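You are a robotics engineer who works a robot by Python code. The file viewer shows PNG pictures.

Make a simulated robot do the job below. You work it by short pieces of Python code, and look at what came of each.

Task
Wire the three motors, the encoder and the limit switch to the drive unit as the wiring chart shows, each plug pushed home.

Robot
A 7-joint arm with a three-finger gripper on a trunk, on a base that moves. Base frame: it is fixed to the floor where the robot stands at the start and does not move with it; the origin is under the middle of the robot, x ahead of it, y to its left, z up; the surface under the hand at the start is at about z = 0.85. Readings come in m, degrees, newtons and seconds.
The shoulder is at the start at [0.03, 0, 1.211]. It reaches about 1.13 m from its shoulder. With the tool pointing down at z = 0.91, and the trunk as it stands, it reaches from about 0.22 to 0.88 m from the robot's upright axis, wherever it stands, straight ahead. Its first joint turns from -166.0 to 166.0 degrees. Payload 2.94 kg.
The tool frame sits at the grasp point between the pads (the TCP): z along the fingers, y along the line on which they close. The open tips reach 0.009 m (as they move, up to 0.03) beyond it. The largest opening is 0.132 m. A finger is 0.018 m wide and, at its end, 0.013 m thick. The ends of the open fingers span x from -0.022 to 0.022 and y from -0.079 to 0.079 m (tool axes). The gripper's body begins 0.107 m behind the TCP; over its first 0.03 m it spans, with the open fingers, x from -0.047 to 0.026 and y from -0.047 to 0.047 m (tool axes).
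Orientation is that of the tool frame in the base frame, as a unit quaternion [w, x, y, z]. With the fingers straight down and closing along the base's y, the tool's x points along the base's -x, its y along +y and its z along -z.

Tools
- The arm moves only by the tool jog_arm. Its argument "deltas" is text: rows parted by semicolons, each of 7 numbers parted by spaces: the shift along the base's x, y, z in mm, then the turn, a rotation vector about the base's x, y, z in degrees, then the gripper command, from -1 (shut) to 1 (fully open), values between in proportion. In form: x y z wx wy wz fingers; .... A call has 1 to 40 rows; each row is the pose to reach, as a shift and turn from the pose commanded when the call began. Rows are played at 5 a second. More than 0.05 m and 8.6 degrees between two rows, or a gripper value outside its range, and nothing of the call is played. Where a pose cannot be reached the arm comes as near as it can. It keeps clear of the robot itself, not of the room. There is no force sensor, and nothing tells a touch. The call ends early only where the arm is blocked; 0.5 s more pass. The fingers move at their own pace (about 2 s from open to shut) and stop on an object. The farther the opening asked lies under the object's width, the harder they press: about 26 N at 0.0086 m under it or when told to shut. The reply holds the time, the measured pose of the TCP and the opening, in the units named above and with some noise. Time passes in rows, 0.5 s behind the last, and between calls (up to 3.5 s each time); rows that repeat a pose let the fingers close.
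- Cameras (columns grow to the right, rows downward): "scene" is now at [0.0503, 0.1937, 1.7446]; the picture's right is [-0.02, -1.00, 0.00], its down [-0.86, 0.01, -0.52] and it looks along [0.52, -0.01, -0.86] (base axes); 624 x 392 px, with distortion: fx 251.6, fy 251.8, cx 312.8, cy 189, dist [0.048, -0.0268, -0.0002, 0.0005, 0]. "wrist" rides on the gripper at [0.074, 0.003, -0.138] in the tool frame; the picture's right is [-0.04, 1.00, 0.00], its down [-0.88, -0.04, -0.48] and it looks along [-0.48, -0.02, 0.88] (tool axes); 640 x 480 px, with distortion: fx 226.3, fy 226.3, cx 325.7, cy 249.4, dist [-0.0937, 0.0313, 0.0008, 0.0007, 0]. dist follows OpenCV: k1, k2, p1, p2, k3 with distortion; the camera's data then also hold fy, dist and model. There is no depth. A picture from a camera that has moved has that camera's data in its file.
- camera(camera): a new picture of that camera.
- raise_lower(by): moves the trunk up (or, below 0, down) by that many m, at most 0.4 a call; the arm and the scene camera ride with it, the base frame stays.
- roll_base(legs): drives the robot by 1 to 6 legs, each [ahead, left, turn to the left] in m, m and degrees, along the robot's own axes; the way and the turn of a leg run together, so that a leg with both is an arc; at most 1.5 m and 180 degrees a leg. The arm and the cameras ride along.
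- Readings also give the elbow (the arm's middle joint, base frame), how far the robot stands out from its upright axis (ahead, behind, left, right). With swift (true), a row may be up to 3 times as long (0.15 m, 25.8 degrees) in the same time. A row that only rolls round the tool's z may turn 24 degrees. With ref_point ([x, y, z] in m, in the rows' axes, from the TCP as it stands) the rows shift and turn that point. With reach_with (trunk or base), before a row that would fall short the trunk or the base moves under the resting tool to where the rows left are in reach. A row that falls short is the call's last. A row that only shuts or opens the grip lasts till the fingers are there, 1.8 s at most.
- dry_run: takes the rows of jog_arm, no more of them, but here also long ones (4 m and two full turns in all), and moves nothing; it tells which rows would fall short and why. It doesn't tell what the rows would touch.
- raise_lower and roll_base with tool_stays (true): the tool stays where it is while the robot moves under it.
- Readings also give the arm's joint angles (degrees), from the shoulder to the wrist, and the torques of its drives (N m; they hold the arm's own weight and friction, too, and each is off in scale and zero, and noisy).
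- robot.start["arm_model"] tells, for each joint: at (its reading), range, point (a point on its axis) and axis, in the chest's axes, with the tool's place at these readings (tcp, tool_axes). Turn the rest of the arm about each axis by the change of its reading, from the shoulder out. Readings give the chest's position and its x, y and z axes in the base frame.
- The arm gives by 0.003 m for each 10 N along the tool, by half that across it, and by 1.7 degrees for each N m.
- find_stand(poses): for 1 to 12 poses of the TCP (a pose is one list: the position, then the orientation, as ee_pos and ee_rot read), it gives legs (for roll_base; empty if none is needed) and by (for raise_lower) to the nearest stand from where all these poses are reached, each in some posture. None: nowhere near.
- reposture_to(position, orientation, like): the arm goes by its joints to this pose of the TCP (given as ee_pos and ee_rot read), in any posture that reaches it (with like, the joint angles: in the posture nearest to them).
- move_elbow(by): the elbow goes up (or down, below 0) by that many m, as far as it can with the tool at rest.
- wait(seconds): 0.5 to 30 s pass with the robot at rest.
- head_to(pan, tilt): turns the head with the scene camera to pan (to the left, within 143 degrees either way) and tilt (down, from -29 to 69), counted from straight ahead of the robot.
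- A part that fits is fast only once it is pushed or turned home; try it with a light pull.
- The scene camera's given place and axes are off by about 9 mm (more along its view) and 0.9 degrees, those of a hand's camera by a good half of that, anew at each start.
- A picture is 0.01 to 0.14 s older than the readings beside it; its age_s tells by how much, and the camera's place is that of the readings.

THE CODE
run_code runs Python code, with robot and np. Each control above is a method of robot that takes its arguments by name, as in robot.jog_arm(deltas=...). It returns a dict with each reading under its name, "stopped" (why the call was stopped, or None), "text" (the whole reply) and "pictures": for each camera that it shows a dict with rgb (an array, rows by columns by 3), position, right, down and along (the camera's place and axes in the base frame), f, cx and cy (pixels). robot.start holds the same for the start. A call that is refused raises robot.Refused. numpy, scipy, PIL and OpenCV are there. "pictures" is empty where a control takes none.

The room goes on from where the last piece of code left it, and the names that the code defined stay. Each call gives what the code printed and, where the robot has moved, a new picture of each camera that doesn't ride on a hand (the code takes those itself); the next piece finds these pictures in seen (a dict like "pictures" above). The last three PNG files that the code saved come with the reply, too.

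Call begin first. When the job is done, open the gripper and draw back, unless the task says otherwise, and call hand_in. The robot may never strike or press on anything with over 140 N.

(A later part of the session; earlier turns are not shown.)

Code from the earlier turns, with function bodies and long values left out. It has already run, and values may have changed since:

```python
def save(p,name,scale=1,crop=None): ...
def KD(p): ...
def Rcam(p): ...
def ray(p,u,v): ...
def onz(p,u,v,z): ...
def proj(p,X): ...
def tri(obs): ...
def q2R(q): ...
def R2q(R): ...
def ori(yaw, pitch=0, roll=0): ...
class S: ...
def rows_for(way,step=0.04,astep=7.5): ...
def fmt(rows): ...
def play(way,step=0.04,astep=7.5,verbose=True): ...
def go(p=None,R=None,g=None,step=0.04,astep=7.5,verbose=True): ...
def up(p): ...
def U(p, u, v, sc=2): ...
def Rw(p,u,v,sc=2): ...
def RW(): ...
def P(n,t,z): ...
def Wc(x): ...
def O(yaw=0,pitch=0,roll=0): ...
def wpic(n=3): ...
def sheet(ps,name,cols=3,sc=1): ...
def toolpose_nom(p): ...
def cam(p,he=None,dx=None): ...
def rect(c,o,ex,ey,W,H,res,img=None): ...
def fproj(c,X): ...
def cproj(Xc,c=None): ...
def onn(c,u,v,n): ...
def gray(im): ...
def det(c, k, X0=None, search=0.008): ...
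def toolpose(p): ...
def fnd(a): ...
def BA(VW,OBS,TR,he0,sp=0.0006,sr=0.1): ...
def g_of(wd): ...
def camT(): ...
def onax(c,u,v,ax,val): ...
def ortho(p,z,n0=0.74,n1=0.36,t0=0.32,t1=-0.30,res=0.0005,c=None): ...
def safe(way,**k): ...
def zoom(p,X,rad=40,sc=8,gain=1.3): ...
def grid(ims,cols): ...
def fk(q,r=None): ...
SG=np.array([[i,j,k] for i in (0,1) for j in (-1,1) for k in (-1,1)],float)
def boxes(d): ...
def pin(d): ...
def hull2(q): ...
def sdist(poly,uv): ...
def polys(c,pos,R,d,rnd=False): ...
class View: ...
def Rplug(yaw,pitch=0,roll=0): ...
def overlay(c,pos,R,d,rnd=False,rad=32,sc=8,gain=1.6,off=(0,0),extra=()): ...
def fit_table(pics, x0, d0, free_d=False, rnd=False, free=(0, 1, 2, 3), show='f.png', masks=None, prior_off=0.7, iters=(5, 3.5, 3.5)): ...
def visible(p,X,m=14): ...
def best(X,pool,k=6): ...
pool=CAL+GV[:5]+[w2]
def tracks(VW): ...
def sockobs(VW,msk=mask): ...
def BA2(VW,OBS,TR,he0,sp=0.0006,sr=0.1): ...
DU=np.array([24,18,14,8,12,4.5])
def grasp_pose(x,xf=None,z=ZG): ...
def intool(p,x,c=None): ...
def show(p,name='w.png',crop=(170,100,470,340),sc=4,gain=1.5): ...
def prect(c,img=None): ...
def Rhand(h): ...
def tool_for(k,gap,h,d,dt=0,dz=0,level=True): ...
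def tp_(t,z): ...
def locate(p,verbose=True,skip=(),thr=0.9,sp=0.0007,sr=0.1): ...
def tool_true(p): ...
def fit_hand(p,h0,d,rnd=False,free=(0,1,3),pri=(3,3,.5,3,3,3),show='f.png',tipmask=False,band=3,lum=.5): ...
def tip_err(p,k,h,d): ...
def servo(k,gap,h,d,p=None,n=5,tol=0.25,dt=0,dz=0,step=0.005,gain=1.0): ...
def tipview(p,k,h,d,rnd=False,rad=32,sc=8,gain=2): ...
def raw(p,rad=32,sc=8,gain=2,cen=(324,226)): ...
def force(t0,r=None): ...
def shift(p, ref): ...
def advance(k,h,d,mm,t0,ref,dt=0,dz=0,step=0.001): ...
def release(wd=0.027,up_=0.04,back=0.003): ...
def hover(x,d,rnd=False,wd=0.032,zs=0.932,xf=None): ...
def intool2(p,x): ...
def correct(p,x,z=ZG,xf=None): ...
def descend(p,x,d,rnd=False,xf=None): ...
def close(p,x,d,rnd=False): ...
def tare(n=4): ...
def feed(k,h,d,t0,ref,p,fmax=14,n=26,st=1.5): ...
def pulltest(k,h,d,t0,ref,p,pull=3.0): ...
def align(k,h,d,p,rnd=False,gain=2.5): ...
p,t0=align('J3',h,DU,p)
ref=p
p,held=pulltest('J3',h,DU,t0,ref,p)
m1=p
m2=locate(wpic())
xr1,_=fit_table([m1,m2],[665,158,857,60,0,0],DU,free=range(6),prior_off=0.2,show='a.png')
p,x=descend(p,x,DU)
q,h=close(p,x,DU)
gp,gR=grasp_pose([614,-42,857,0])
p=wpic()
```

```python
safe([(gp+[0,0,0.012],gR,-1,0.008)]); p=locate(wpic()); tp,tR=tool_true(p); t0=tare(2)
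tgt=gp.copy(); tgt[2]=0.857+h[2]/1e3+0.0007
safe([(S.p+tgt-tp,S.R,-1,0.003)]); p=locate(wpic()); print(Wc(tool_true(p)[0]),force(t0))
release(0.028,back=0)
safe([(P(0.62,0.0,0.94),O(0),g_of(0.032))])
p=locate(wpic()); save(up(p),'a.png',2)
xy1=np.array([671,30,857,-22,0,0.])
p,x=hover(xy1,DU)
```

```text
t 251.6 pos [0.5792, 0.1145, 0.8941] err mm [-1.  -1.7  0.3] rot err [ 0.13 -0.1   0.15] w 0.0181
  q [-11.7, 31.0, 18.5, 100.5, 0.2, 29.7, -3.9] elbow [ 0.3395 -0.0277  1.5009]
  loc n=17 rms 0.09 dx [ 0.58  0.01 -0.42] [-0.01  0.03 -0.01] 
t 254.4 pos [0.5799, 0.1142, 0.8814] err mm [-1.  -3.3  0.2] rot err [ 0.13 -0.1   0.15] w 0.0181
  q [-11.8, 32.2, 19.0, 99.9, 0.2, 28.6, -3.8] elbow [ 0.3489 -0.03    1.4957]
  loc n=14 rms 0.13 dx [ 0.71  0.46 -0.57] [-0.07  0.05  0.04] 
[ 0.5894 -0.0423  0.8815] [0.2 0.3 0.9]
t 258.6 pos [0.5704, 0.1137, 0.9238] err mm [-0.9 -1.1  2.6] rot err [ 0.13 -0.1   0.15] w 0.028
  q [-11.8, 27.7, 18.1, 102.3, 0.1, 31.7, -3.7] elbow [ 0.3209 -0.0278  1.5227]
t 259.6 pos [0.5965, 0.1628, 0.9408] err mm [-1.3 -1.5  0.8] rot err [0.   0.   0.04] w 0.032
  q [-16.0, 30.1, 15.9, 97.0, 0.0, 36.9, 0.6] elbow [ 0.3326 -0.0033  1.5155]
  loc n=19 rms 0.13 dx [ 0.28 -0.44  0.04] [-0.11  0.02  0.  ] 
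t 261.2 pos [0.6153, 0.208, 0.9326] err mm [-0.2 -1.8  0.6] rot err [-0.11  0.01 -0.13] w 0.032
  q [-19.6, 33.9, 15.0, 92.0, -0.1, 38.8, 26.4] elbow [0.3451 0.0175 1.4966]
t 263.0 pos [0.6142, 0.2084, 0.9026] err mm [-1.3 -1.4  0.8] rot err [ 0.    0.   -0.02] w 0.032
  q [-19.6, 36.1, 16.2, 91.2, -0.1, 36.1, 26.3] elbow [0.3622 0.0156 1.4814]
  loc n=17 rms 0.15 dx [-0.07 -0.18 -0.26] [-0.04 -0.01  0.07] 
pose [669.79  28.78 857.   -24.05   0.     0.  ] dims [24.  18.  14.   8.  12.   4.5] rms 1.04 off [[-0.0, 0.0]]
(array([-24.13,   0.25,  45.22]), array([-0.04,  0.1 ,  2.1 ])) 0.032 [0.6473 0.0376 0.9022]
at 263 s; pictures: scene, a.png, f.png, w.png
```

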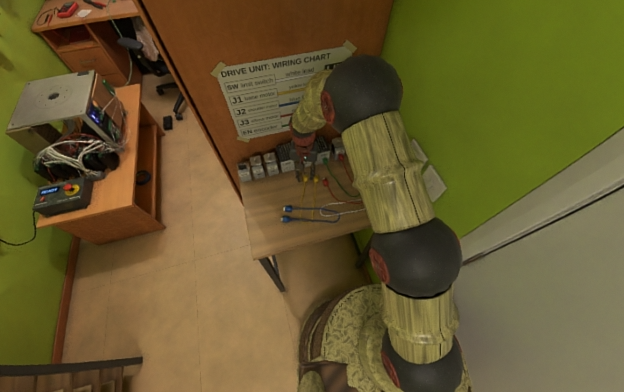

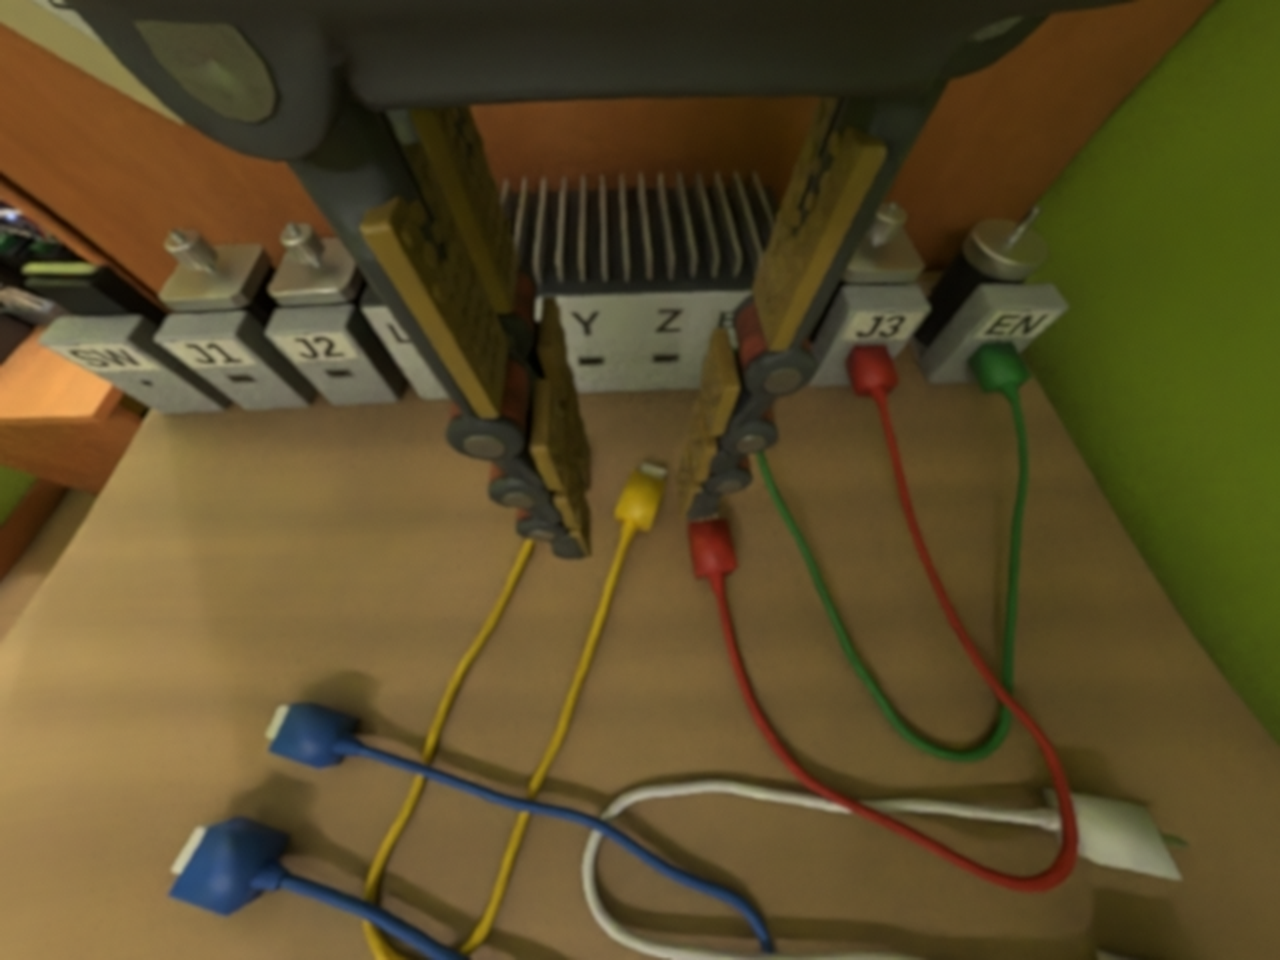

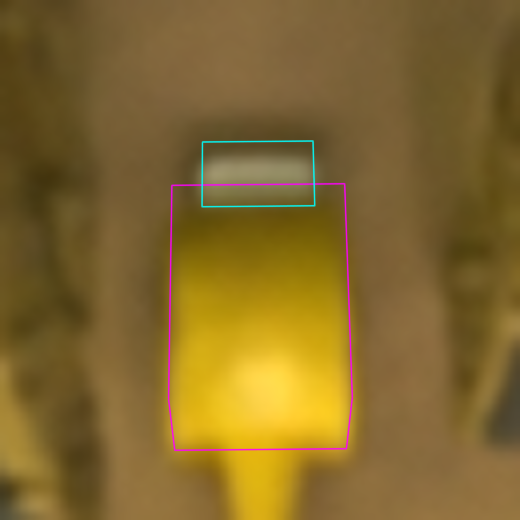

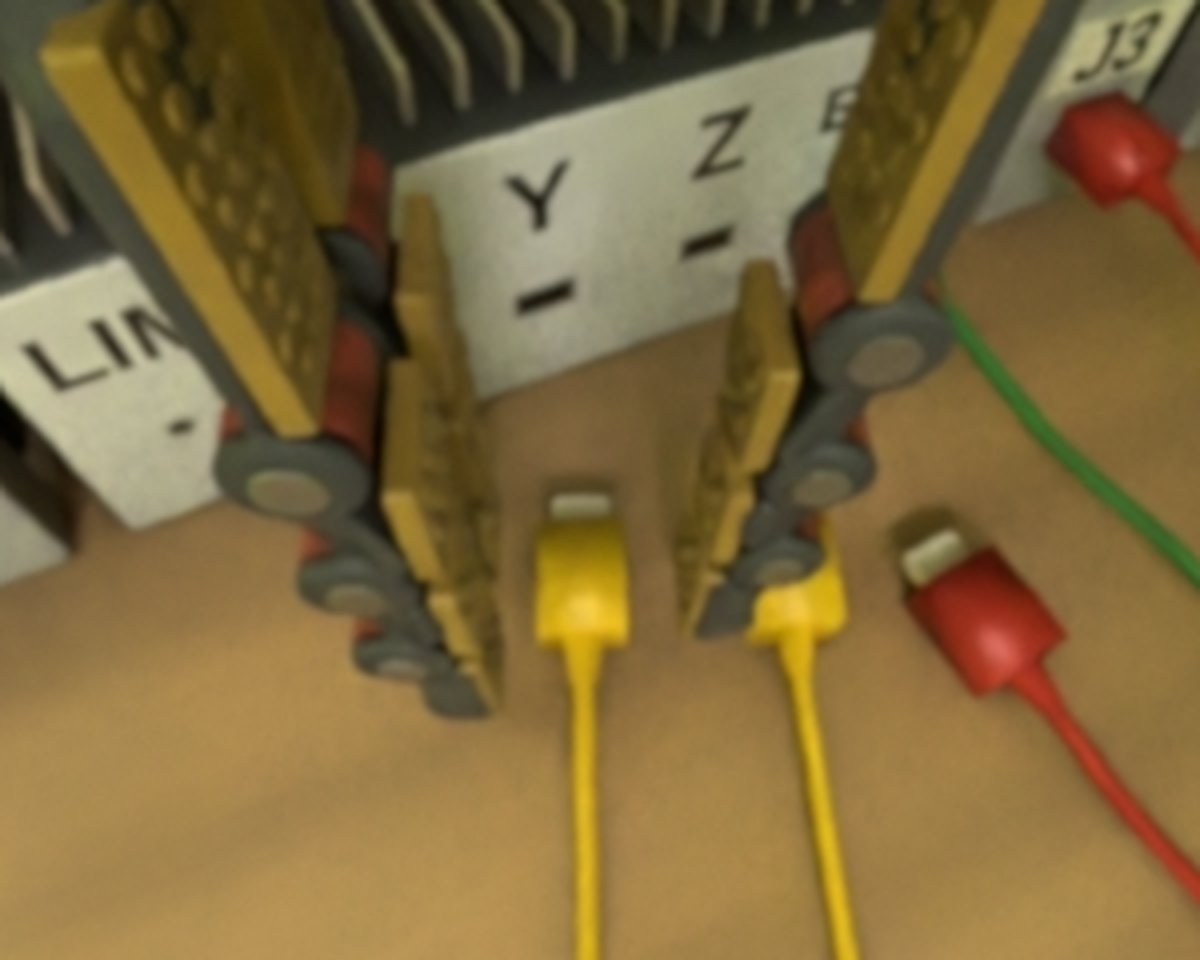

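```python
c=p['cam']
for lum in (.3,1.):
  v=View(c,P(*x[:3]/1e3),Rplug(*x[3:]),DU/1e3,False,3.5,lum=lum)
  print(lum,[(o,round(float(np.sqrt(np.mean(v.res(P(*x[:3]/1e3)+Rplug(*x[3:]).apply([o/1e3,0,0]),Rplug(*x[3:]),DU/1e3)**2))),3)) for o in np.arange(-2.5,1.1,.5)])
x2,d2=fit_table([p],[668.5,29.3,857,-23,0,0],DU,free=(0,1,3),prior_off=0.01,show='f.png',iters=(3,))
x3,d3=fit_table(best(P(.67,.03,.857),pool),[668.5,29.3,857,-23,0,0],DU,True,prior_off=.2,show='a.png')
```

```text
0.3 [(np.float64(-2.5), 1.002), (np.float64(-2.0), 1.019), (np.float64(-1.5), 1.075), (np.float64(-1.0), 1.094), (np.float64(-0.5), 1.074), (np.float64(0.0), 1.073), (np.float64(0.5), 1.14), (np.float64(1.0), 1.266)]
1.0 [(np.float64(-2.5), 2.368), (np.float64(-2.0), 2.429), (np.float64(-1.5), 2.55), (np.float64(-1.0), 2.554), (np.float64(-0.5), 2.446), (np.float64(0.0), 2.39), (np.float64(0.5), 2.541), (np.float64(1.0), 2.875)]
pose [667.51  29.84 857.   -23.72   0.     0.  ] dims [24.  18.  14.   8.  12.   4.5] rms 0.95 off [[-0.0, -0.0]]
pose [668.04  29.78 857.31 -22.93   0.     0.  ] dims [23.34 17.87 12.81  7.68 12.1   4.56] rms 0.91 off [[0.03, 0.02], [0.15, 0.0], [-0.14, -0.02], [-0.13, -0.0], [-0.01, -0.03], [-0.04, 0.18]]
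at 263 s; pictures: f.png, a.png
```

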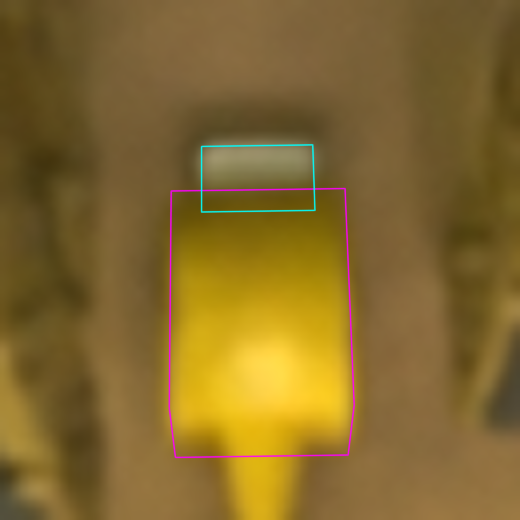

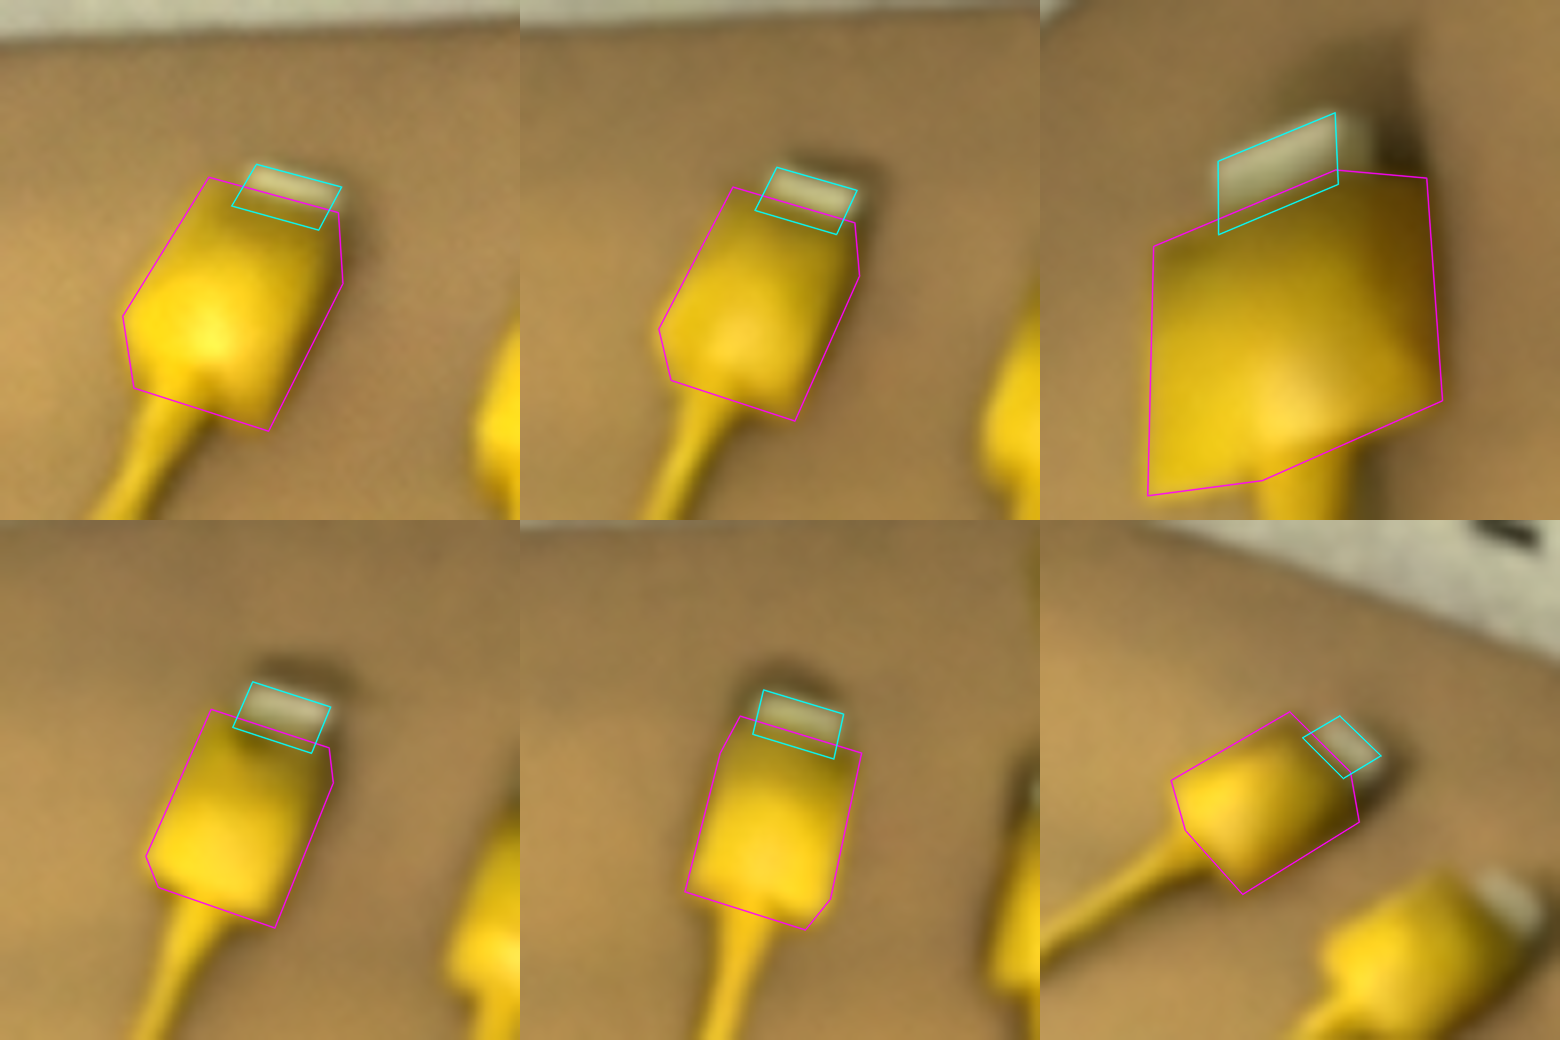

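```python
if '_V0' not in globals(): _V0=View
class View(_V0):
    def __init__(s,c,pos,R,d,rnd=False,band=3.5,excl=None,**k):
        cp=R.inv().apply(c['position']-pos)
        if cp[0]<-d[0]-0.02 and abs(cp[1])<0.02:
            rear=hull2(fproj(c,R.apply(SG*[0.004,d[1]/2+.004,d[2]/2]+[-d[0]-0.004,0,0])+pos))
            g=np.stack(np.meshgrid(np.arange(640),np.arange(480)),-1).astype(float); ex=sdist(rear,g)>-2.5
            excl=ex if excl is None else excl|ex
        super().__init__(c,pos,R,d,rnd,band,excl,**k)
x,_=fit_table([p],x2,DU,free=(0,1,3),prior_off=0.01,show='f.png',iters=(3,))
p,x=descend(p,x,DU); q,h=close(p,x,DU); pg=q
assert 0.017<q['w']<0.0195
```

```text
pose [667.44  29.84 857.   -23.59   0.     0.  ] dims [24.  18.  14.   8.  12.   4.5] rms 0.84 off [[-0.0, -0.0]]
t 264.7 pos [0.6136, 0.2098, 0.8806] err mm [ 0.1 -1.5 -0.8] rot err [-0.17 -0.09  0.26] w 0.032
  q [-19.7, 37.6, 17.0, 90.6, -0.2, 34.4, 28.0] elbow [0.3683 0.0192 1.4737]
  loc n=10 rms 0.11 dx [-0.32 -0.12  0.54] [-0.01 -0.04  0.04] 
pose [667.75  29.79 857.   -23.17   0.     0.  ] dims [24.  18.  14.   8.  12.   4.5] rms 0.92 off [[0.0, -0.0]]
(array([-23.65,   0.18,  24.76]), array([-0.06,  0.05, -0.24])) 0.032 [0.646  0.0391 0.8817] F [-0.5 -0.4 -0.4]
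zs [np.float64(24.76), np.float64(24.78), np.float64(24.89), np.float64(24.98)] w 0.0181 cmd z 0.881426351924259
  hand [-24.68  -0.3   24.85   0.     0.     0.  ] rms 1.17
at 270 s; pictures: scene, w.png, f.png
```

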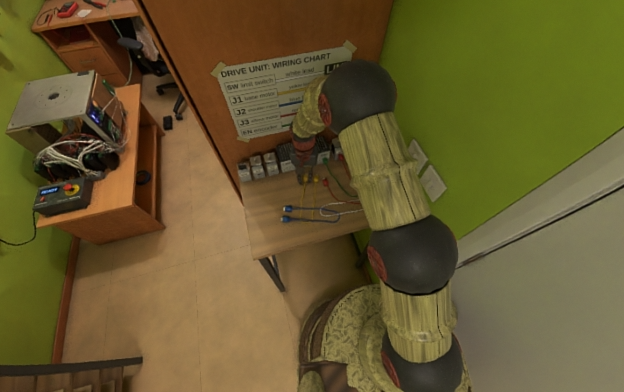

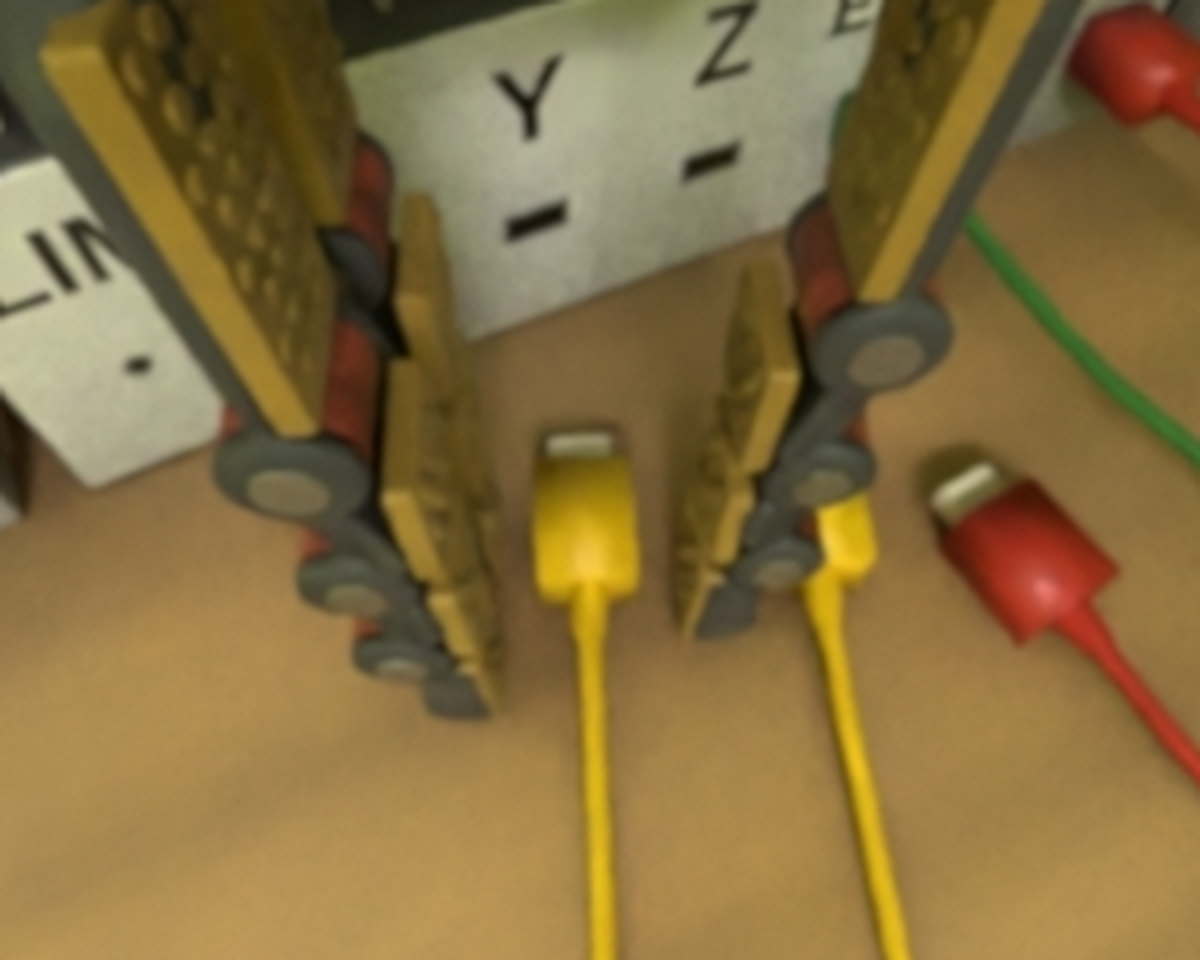

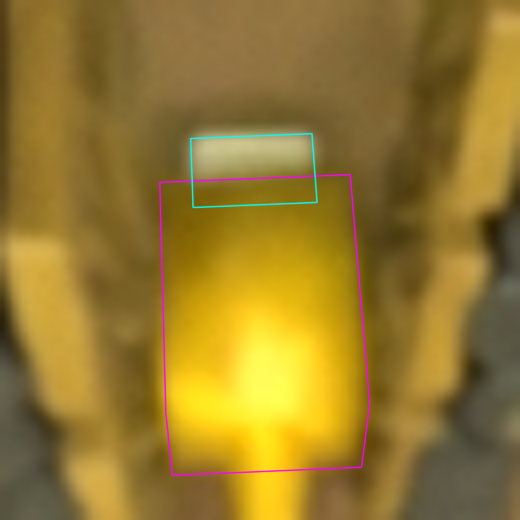

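```python
h[0]=-24.5
tp,tR=tool_for('J1',20,h,DU); print(Wc(tp))
safe([(S.p+[0,0,0.025],S.R,-1,0.008),(P(0.66,0.045,0.935),O(-10),-1,0.01),(P(0.66,0.13,0.925),O(10),-1,0.01)],astep=4)
p=wpic(); save(up(p),'a.png',2)
```

```text
[0.6598 0.2134 0.9049]
t 273.6 pos [0.6016, 0.3002, 0.9256] err mm [-0.4 -0.   0.6] rot err [0.42 0.21 0.07] w 0.0181
  q [-27.3, 36.8, 14.9, 87.2, 0.8, 40.8, 1.4] elbow [0.3585 0.0639 1.4829]
at 274 s; pictures: scene, a.png
```

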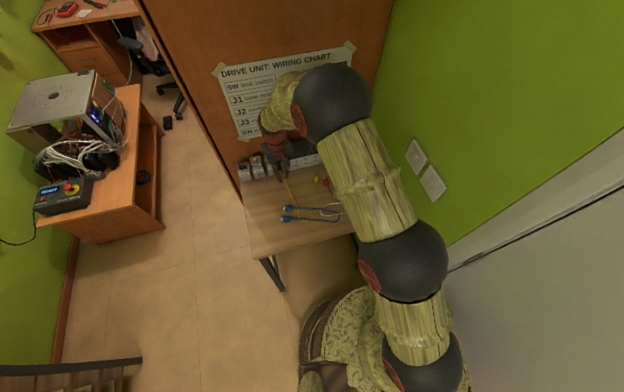

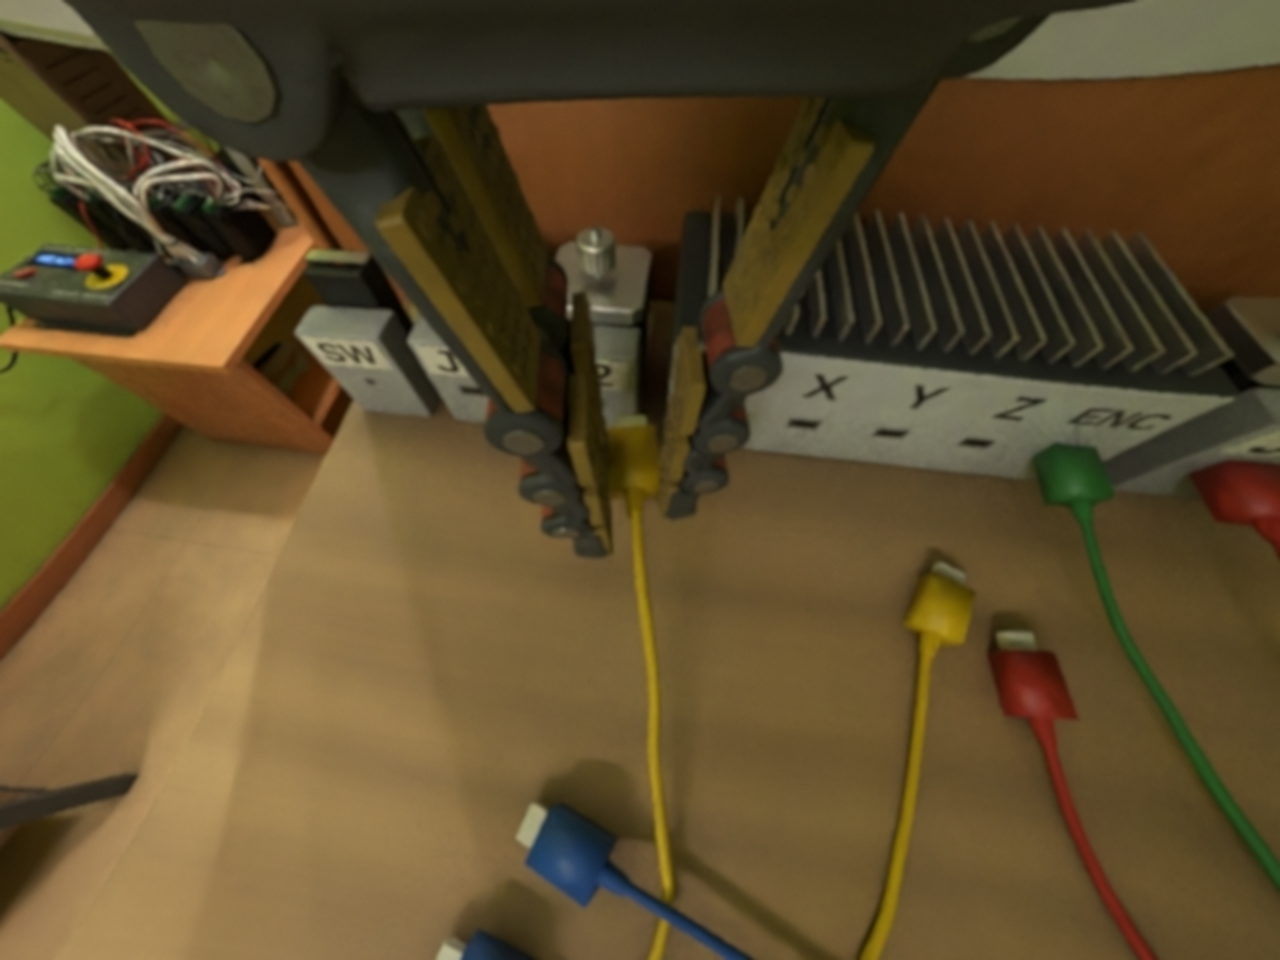

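```python
safe([(P(0.662,0.205,0.912),O(3),-1,0.008),(tp,tR,-1,0.005)],astep=4)
p=locate(wpic(),2); fit_hand(p,h,DU,free=(0,)); print(tip_err(p,'J1',h,DU)); save(up(p),'a.png',2)
```

```text
t 277.1 pos [0.5794, 0.3788, 0.9056] err mm [-0.3 -1.7  0.7] rot err [0.   0.   0.26] w 0.0181
  q [-34.5, 40.8, 14.7, 82.8, 0.1, 41.3, 18.9] elbow [0.3661 0.1098 1.4587]
  loc n=12 rms 0.21 dx [-0.1   0.08  0.05] [-0.01 -0.02  0.11] J1s J1l J1lr LIMs LIMl LIMll LIMlr Xs Xl Ys Yl Zs
  hand [-24.92  -0.3   24.85   0.     0.     0.  ] rms 1.33
(array([-21.0462,  -1.2329,   0.3751]), array([0.3124, 0.0311, 0.0633]))
at 278 s; pictures: scene, f.png, a.png
```

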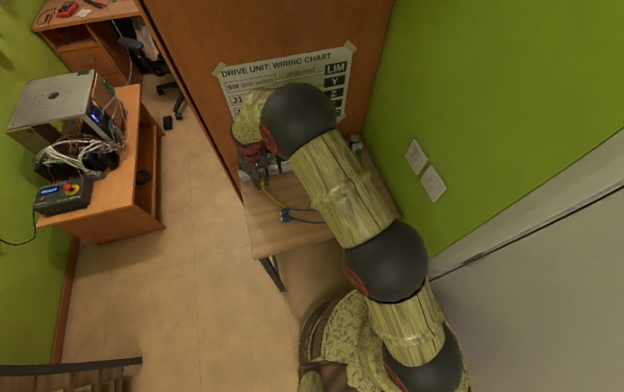

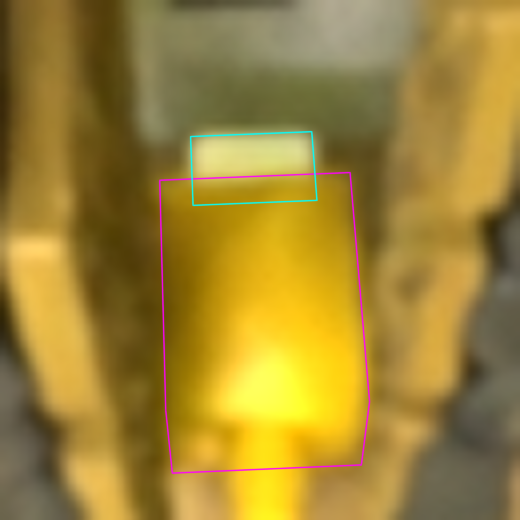

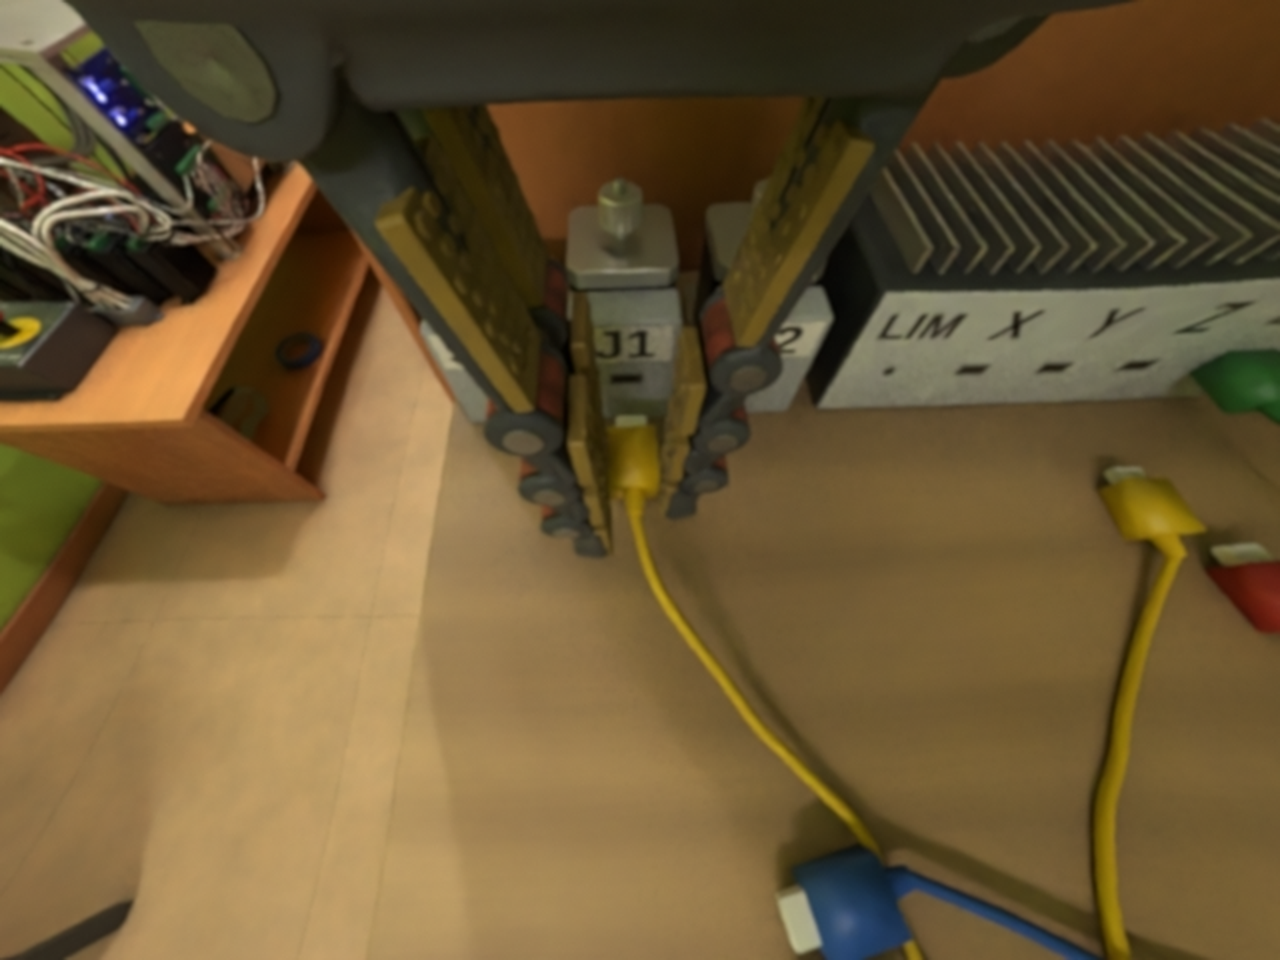

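```python
h[0]=-24.7
p,t0=align('J1',h,DU,p,gain=1.6); ref=p
p,ok=feed('J1',h,DU,t0,ref,p,st=1.2)
```

```text
tip [-20.85  -1.23   0.38] ang [0.31 0.03 0.06] tq [0.7, -43.5, -23.18, -9.39, 0.19, 0.06, 0.06]
  tip [-8.81  0.52 -0.01] ang [0.3  0.07 0.05] tq [0.62, -44.58, -23.79, -9.95, 0.16, 0.0, 0.14]
  tip [-8.81  0.52 -0.01] ang [0.3  0.07 0.05] tq [0.62, -44.58, -23.79, -9.95, 0.16, 0.0, 0.14]
  tip [-3.85  0.37  0.47] ang [ 0.25 -0.01  0.07] tq [0.57, -45.68, -23.29, -9.62, 0.21, -0.18, 0.07]
  tip [-4.15 -0.76  0.37] ang [ 0.28 -0.03  0.11] tq [0.08, -44.83, -24.09, -9.84, 0.13, -0.09, 0.09]
  tip [-2.91  0.13 -0.54] ang [0.26 0.02 0.05] tq [0.49, -44.94, -24.24, -9.9, 0.22, -0.08, 0.08]
  tip [-2.99  0.02  0.46] ang [0.27 0.06 0.04] tq [0.43, -44.42, -23.36, -9.89, 0.22, -0.1, 0.07]
  tip [-2.95  0.13 -0.46] ang [0.29 0.07 0.1 ] tq [0.33, -44.38, -23.96, -9.82, 0.23, 0.01, 0.09]
  adv 1.2 tip [-1.77 -0.33  0.1 ] ang [0.29 0.04 0.08] F [-0.3 -0.  -0.5] slip px 0.09 w 0.0181 cmd [679.2 214.4 904.3]
  adv 1.2 tip [-0.58  0.14  0.2 ] ang [0.26 0.04 0.04] F [0.3 0.1 0.4] slip px 0.07 w 0.0181 cmd [680.4 214.6 904.3]
  adv 1.2 tip [ 0.14 -0.01  0.15] ang [ 0.28 -0.01  0.06] F [ 1.7 -0.3  0.1] slip px 0.08 w 0.0181 cmd [681.6 214.6 904.3]
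  adv 1.2 tip [1.05 0.15 0.19] ang [ 0.19 -0.04 -0.03] F [ 2.4  0.6 -0.6] slip px -0.01 w 0.0181 cmd [682.8 214.6 904.3]
  adv 1.2 tip [1.51 0.32 0.24] ang [ 0.23 -0.15  0.  ] F [4.6 0.6 0.2] slip px -0.19 w 0.0181 cmd [684.  214.6 904.3]
  adv 1.2 tip [2.65 0.32 0.15] ang [ 0.24 -0.24  0.03] F [ 5.9  0.7 -0.3] slip px -0.13 w 0.0181 cmd [685.2 214.6 904.3]
  adv 1.2 tip [2.99 0.42 0.23] ang [ 0.29 -0.46  0.07] F [7.3 0.3 0.5] slip px -0.2 w 0.0181 cmd [686.4 214.6 904.3]
  adv 1.2 tip [3.24 0.42 0.27] ang [ 0.29 -0.47  0.06] F [ 7.7  0.3 -0.2] slip px -0.31 w 0.0181 cmd [687.6 214.6 904.3]
  adv 1.2 tip [3.8  0.52 0.31] ang [ 0.29 -0.49  0.02] F [ 8.7 -0.3 -1.2] slip px -0.48 w 0.0181 cmd [688.8 214.6 904.3]
  adv 1.2 tip [7.34 0.27 0.13] ang [ 0.2 -0.2  0. ] F [ 7.   0.1 -1.9] slip px -0.07 w 0.0181 cmd [690.  214.6 904.3]
  adv 1.2 tip [7.36 0.28 0.14] ang [ 0.18 -0.3  -0.03] F [ 6.1  0.9 -0.8] slip px -0.05 w 0.0181 cmd [691.2 214.6 904.3]
  adv 1.2 tip [7.79 0.35 0.08] ang [ 0.34 -0.49 -0.02] F [ 8.9 -0.2 -1.8] slip px -0.08 w 0.0181 cmd [692.4 214.6 904.3]
  adv 1.2 tip [7.82 0.37 0.05] ang [ 0.35 -0.5  -0.  ] F [ 9.1 -0.6 -0.4] slip px -0.02 w 0.0181 cmd [693.6 214.6 904.3]
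  adv 1.2 tip [ 7.87  0.42 -0.26] ang [ 0.4  -0.93 -0.04] F [13.7  0.7 -0.8] slip px -0.09 w 0.0181 cmd [694.8 214.6 904.3]
  adv 1.2 tip [ 7.97  0.38 -0.49] ang [ 0.45 -1.13 -0.03] F [15.9  0.1 -0.9] slip px -0.1 w 0.0181 cmd [696.  214.6 904.3]
at 303 s; pictures: scene, b.png, a.png
```

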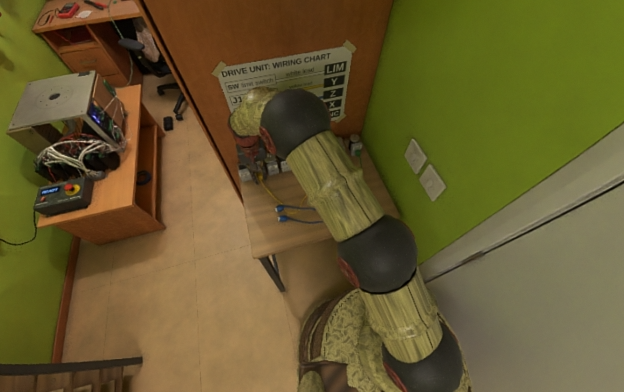

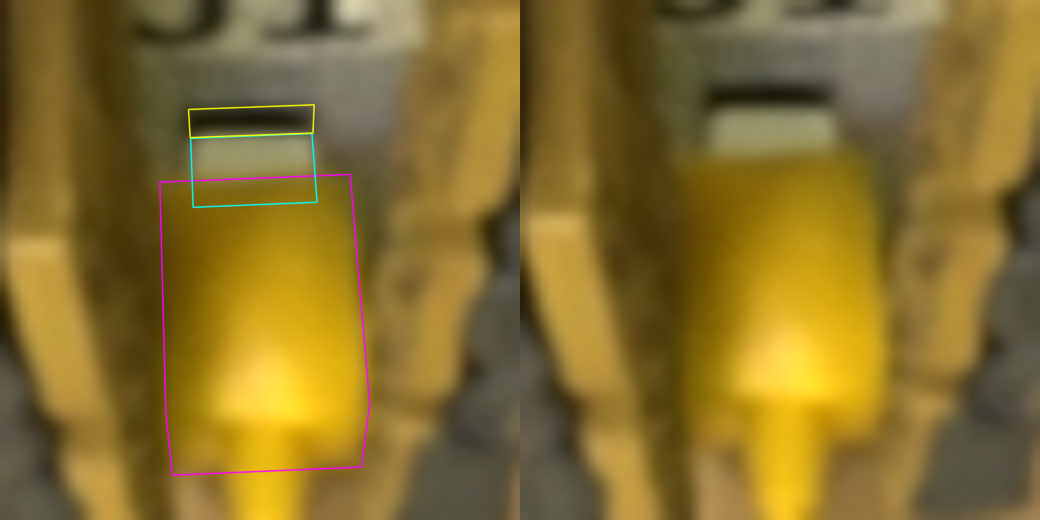

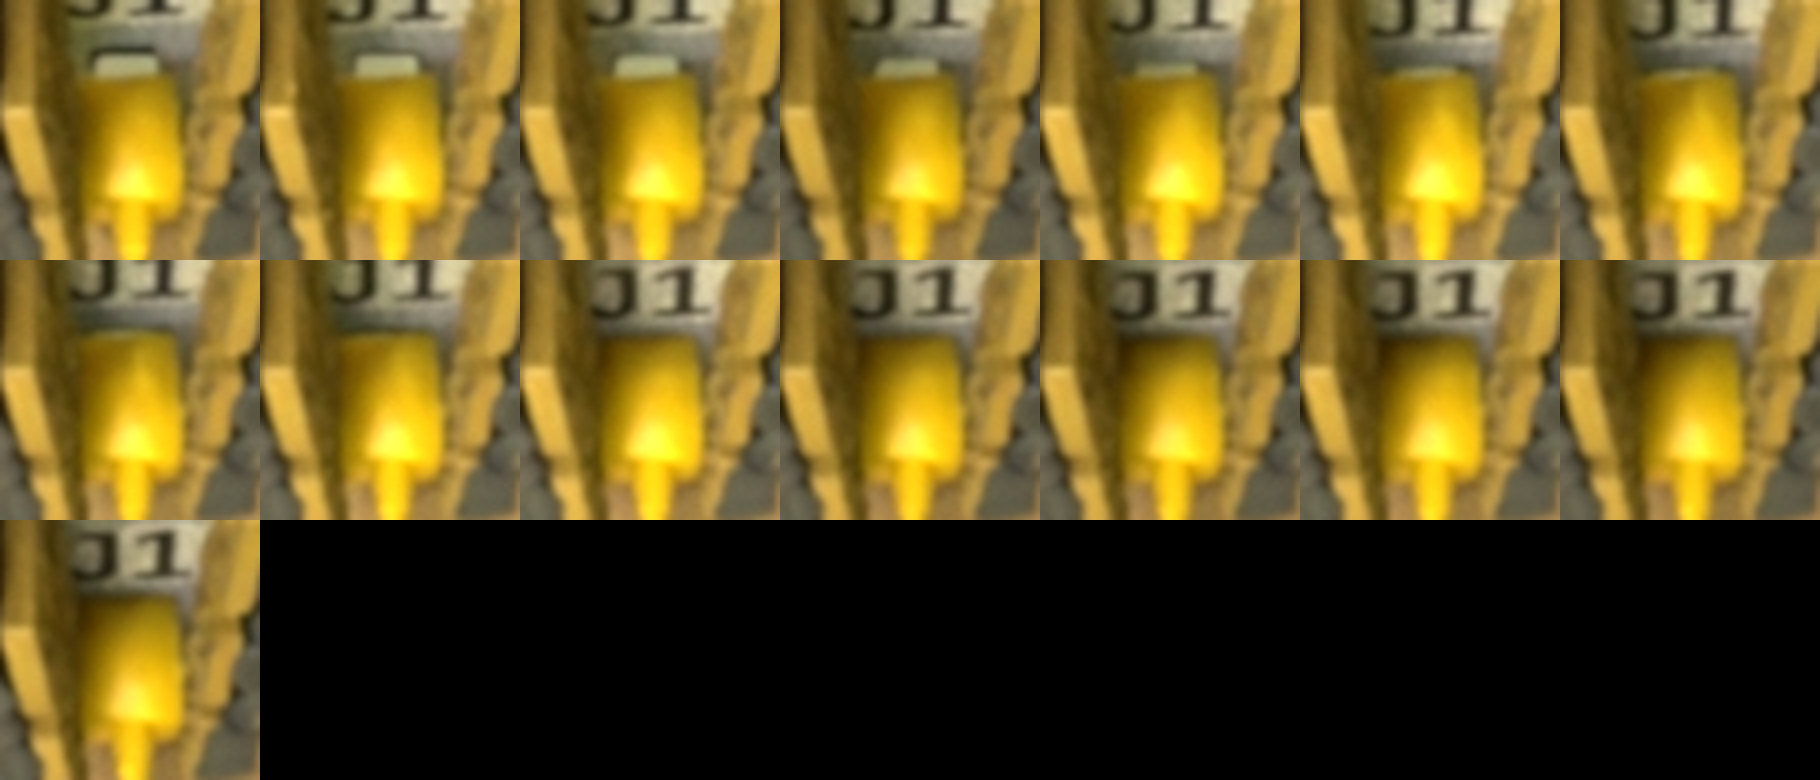

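```python
p,held=pulltest('J1',h,DU,t0,ref,p); assert held
release(0.026)
def survey(n=0.60,t=0.05,z=0.99,pitch=-10,name='a.png'):
    q=Wc(S.p); safe([(P(min(q[0],0.65),q[1],max(q[2],0.96)),S.R,S.g),(P(n,t,z),O(0,pitch),1)]); robot.wait(seconds=1.5)
    p=locate(wpic()); save(np.clip(ortho(p,0.857,c=p['cam'])*1.3,0,255).astype(np.uint8),name); return p
m1=survey()
```

```text
adv -7.9 tip [ 7.87  0.35 -0.29] ang [ 0.36 -0.25  0.03] F [ 1.7 -0.1  3.1] slip px -0.07 w 0.0181 cmd [688.1 214.6 904.3]
  adv -1.0 tip [ 7.88  0.33 -0.35] ang [0.38 0.13 0.1 ] F [-1.9 -1.6  2. ] slip px -0.08 w 0.0181 cmd [687.1 214.6 904.3]
  adv -1.0 tip [ 7.87  0.34 -0.35] ang [0.38 0.14 0.09] F [-2.1 -1.5  2.1] slip px -0.1 w 0.0181 cmd [686.1 214.6 904.3]
  adv -1.0 tip [ 7.82  0.31 -0.35] ang [0.29 0.25 0.1 ] F [-4.1 -1.4  3.1] slip px -0.03 w 0.0181 cmd [685.1 214.6 904.3]
pull -4.1 held True
  adv 5.9 tip [ 7.75  0.32 -0.35] ang [ 0.23 -0.33 -0.01] F [ 6.4 -0.3 -0.5] slip px -0.09 w 0.0181 cmd [691.  214.6 904.3]
  adv -3.6 tip [ 7.78  0.35 -0.26] ang [0.23 0.01 0.02] F [-1.5 -0.1  2.9] slip px -0.09 w 0.0181 cmd [687.4 214.6 904.3]
t 313.2 pos [0.5955, 0.3826, 0.9437] err mm [ 2.  -3.  -0.6] rot err [0.   0.   0.15] w 0.026
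  q [-34.1, 39.9, 13.0, 80.5, 0.1, 46.3, 18.5] elbow [0.3555 0.1038 1.4727]
t 314.8 pos [0.5652, 0.205, 0.9901] err mm [-0.1 -2.2  0.1] rot err [ 0.33 -0.23 -0.04] w 0.1192
  q [-20.4, 28.8, 15.3, 91.7, 1.4, 53.6, 4.2] elbow [0.3202 0.0172 1.528 ]
  loc n=16 rms 0.11 dx [-0.2   0.39  0.46] [ 0.03 -0.03  0.02]
at 317 s; pictures: scene, a.png
```

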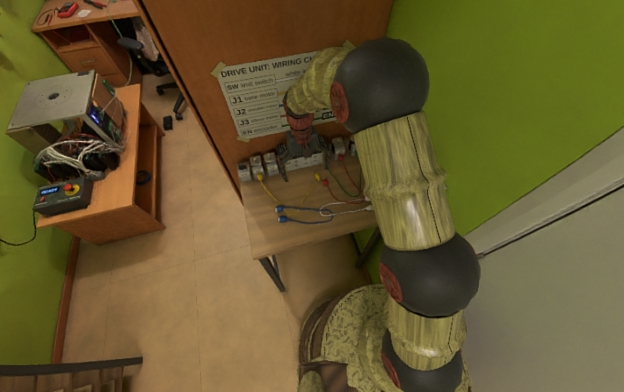

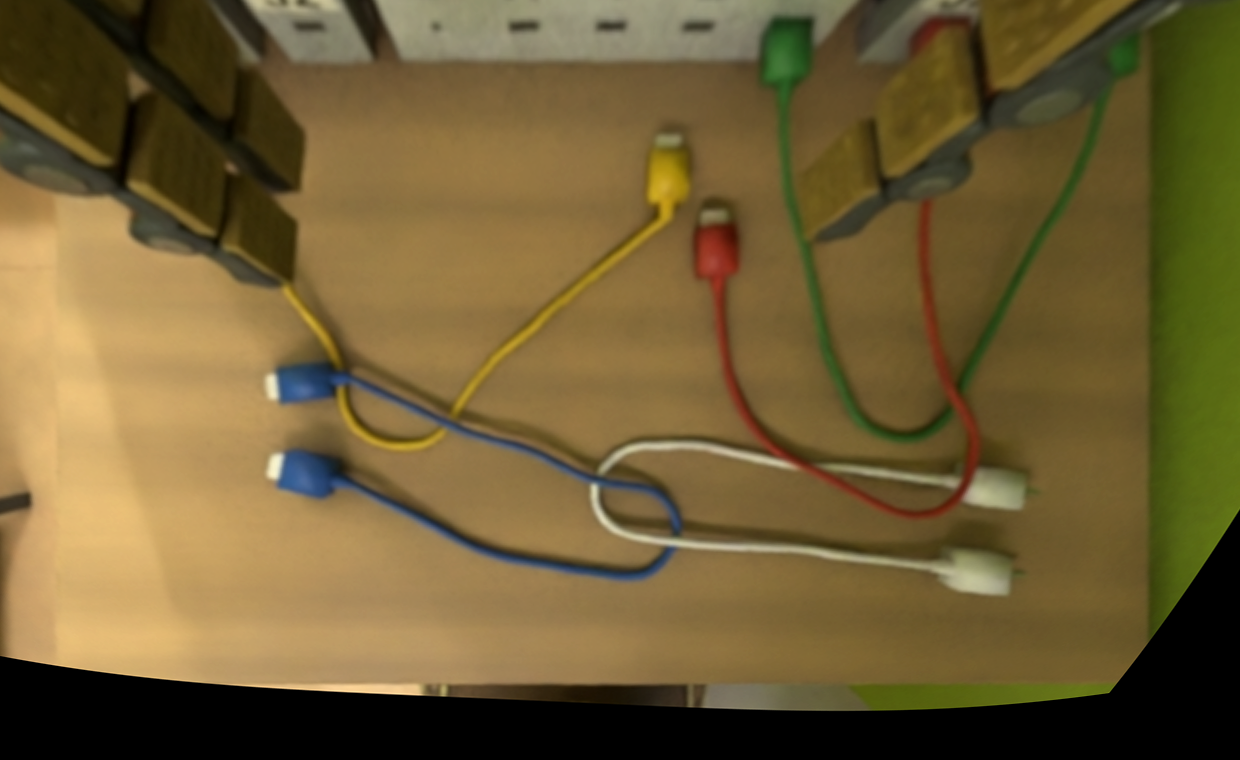

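```python
safe([(P(0.65,-0.014,0.93),O(0,0),1)]); a1=locate(wpic())
safe([(P(0.64,0.03,0.95),O(-50,0),1),(P(0.655,0.0,0.95),O(-50,25),1)]); a2=locate(wpic())
xy2,_=fit_table([m1,a1,a2],[665,-14,857,0,0,0],DU-[.5,.4,.4,0,0,0],free=range(6),prior_off=0.2,show='a.png')
xr1,_=fit_table([m1,a1,a2],[627,-38,857,3,0,0],DU-[.5,.4,.4,0,0,0],free=range(6),prior_off=0.2,show='c.png')
save(np.hstack([zoom(q,P(.635,-.02,.857),60,6,1.5) for q in (a1,a2)]),'b.png')
```

```text
t 317.8 pos [0.6316, 0.1549, 0.9319] err mm [ 1.1 -3.8  1.9] rot err [ 0.24 -0.08 -0.19] w 0.1321
  q [-14.2, 32.3, 18.2, 89.9, 0.5, 39.2, -1.2] elbow [ 0.3498 -0.0146  1.4963]
  loc n=11 rms 0.09 dx [-0.19 -0.38 -0.22] [ 0.05  0.01 -0.05] 
t 321.0 pos [0.6311, 0.1718, 0.9513] err mm [-0.5 -1.7  1.3] rot err [-0.01 -0.16  0.09] w 0.1321
  q [-24.8, 22.7, 29.0, 94.2, -48.5, 29.1, 101.5] elbow [0.3117 0.0404 1.5177]
  loc n=12 rms 0.14 dx [ 0.46 -0.05 -0.83] [ 0.04 -0.02  0.02] 
pose [663.69 -13.57 856.93  -0.67  -1.47   0.34] dims [23.5 17.6 13.6  8.  12.   4.5] rms 0.96 off [[0.0, 0.11], [0.08, -0.1], [-0.05, 0.06]]
pose [626.   -36.88 857.24   2.29  -1.87  -6.35] dims [23.5 17.6 13.6  8.  12.   4.5] rms 1.1 off [[0.02, 0.17], [-0.15, -0.2], [0.39, -0.06]]
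at 321 s; pictures: scene, a.png, c.png, b.png
```

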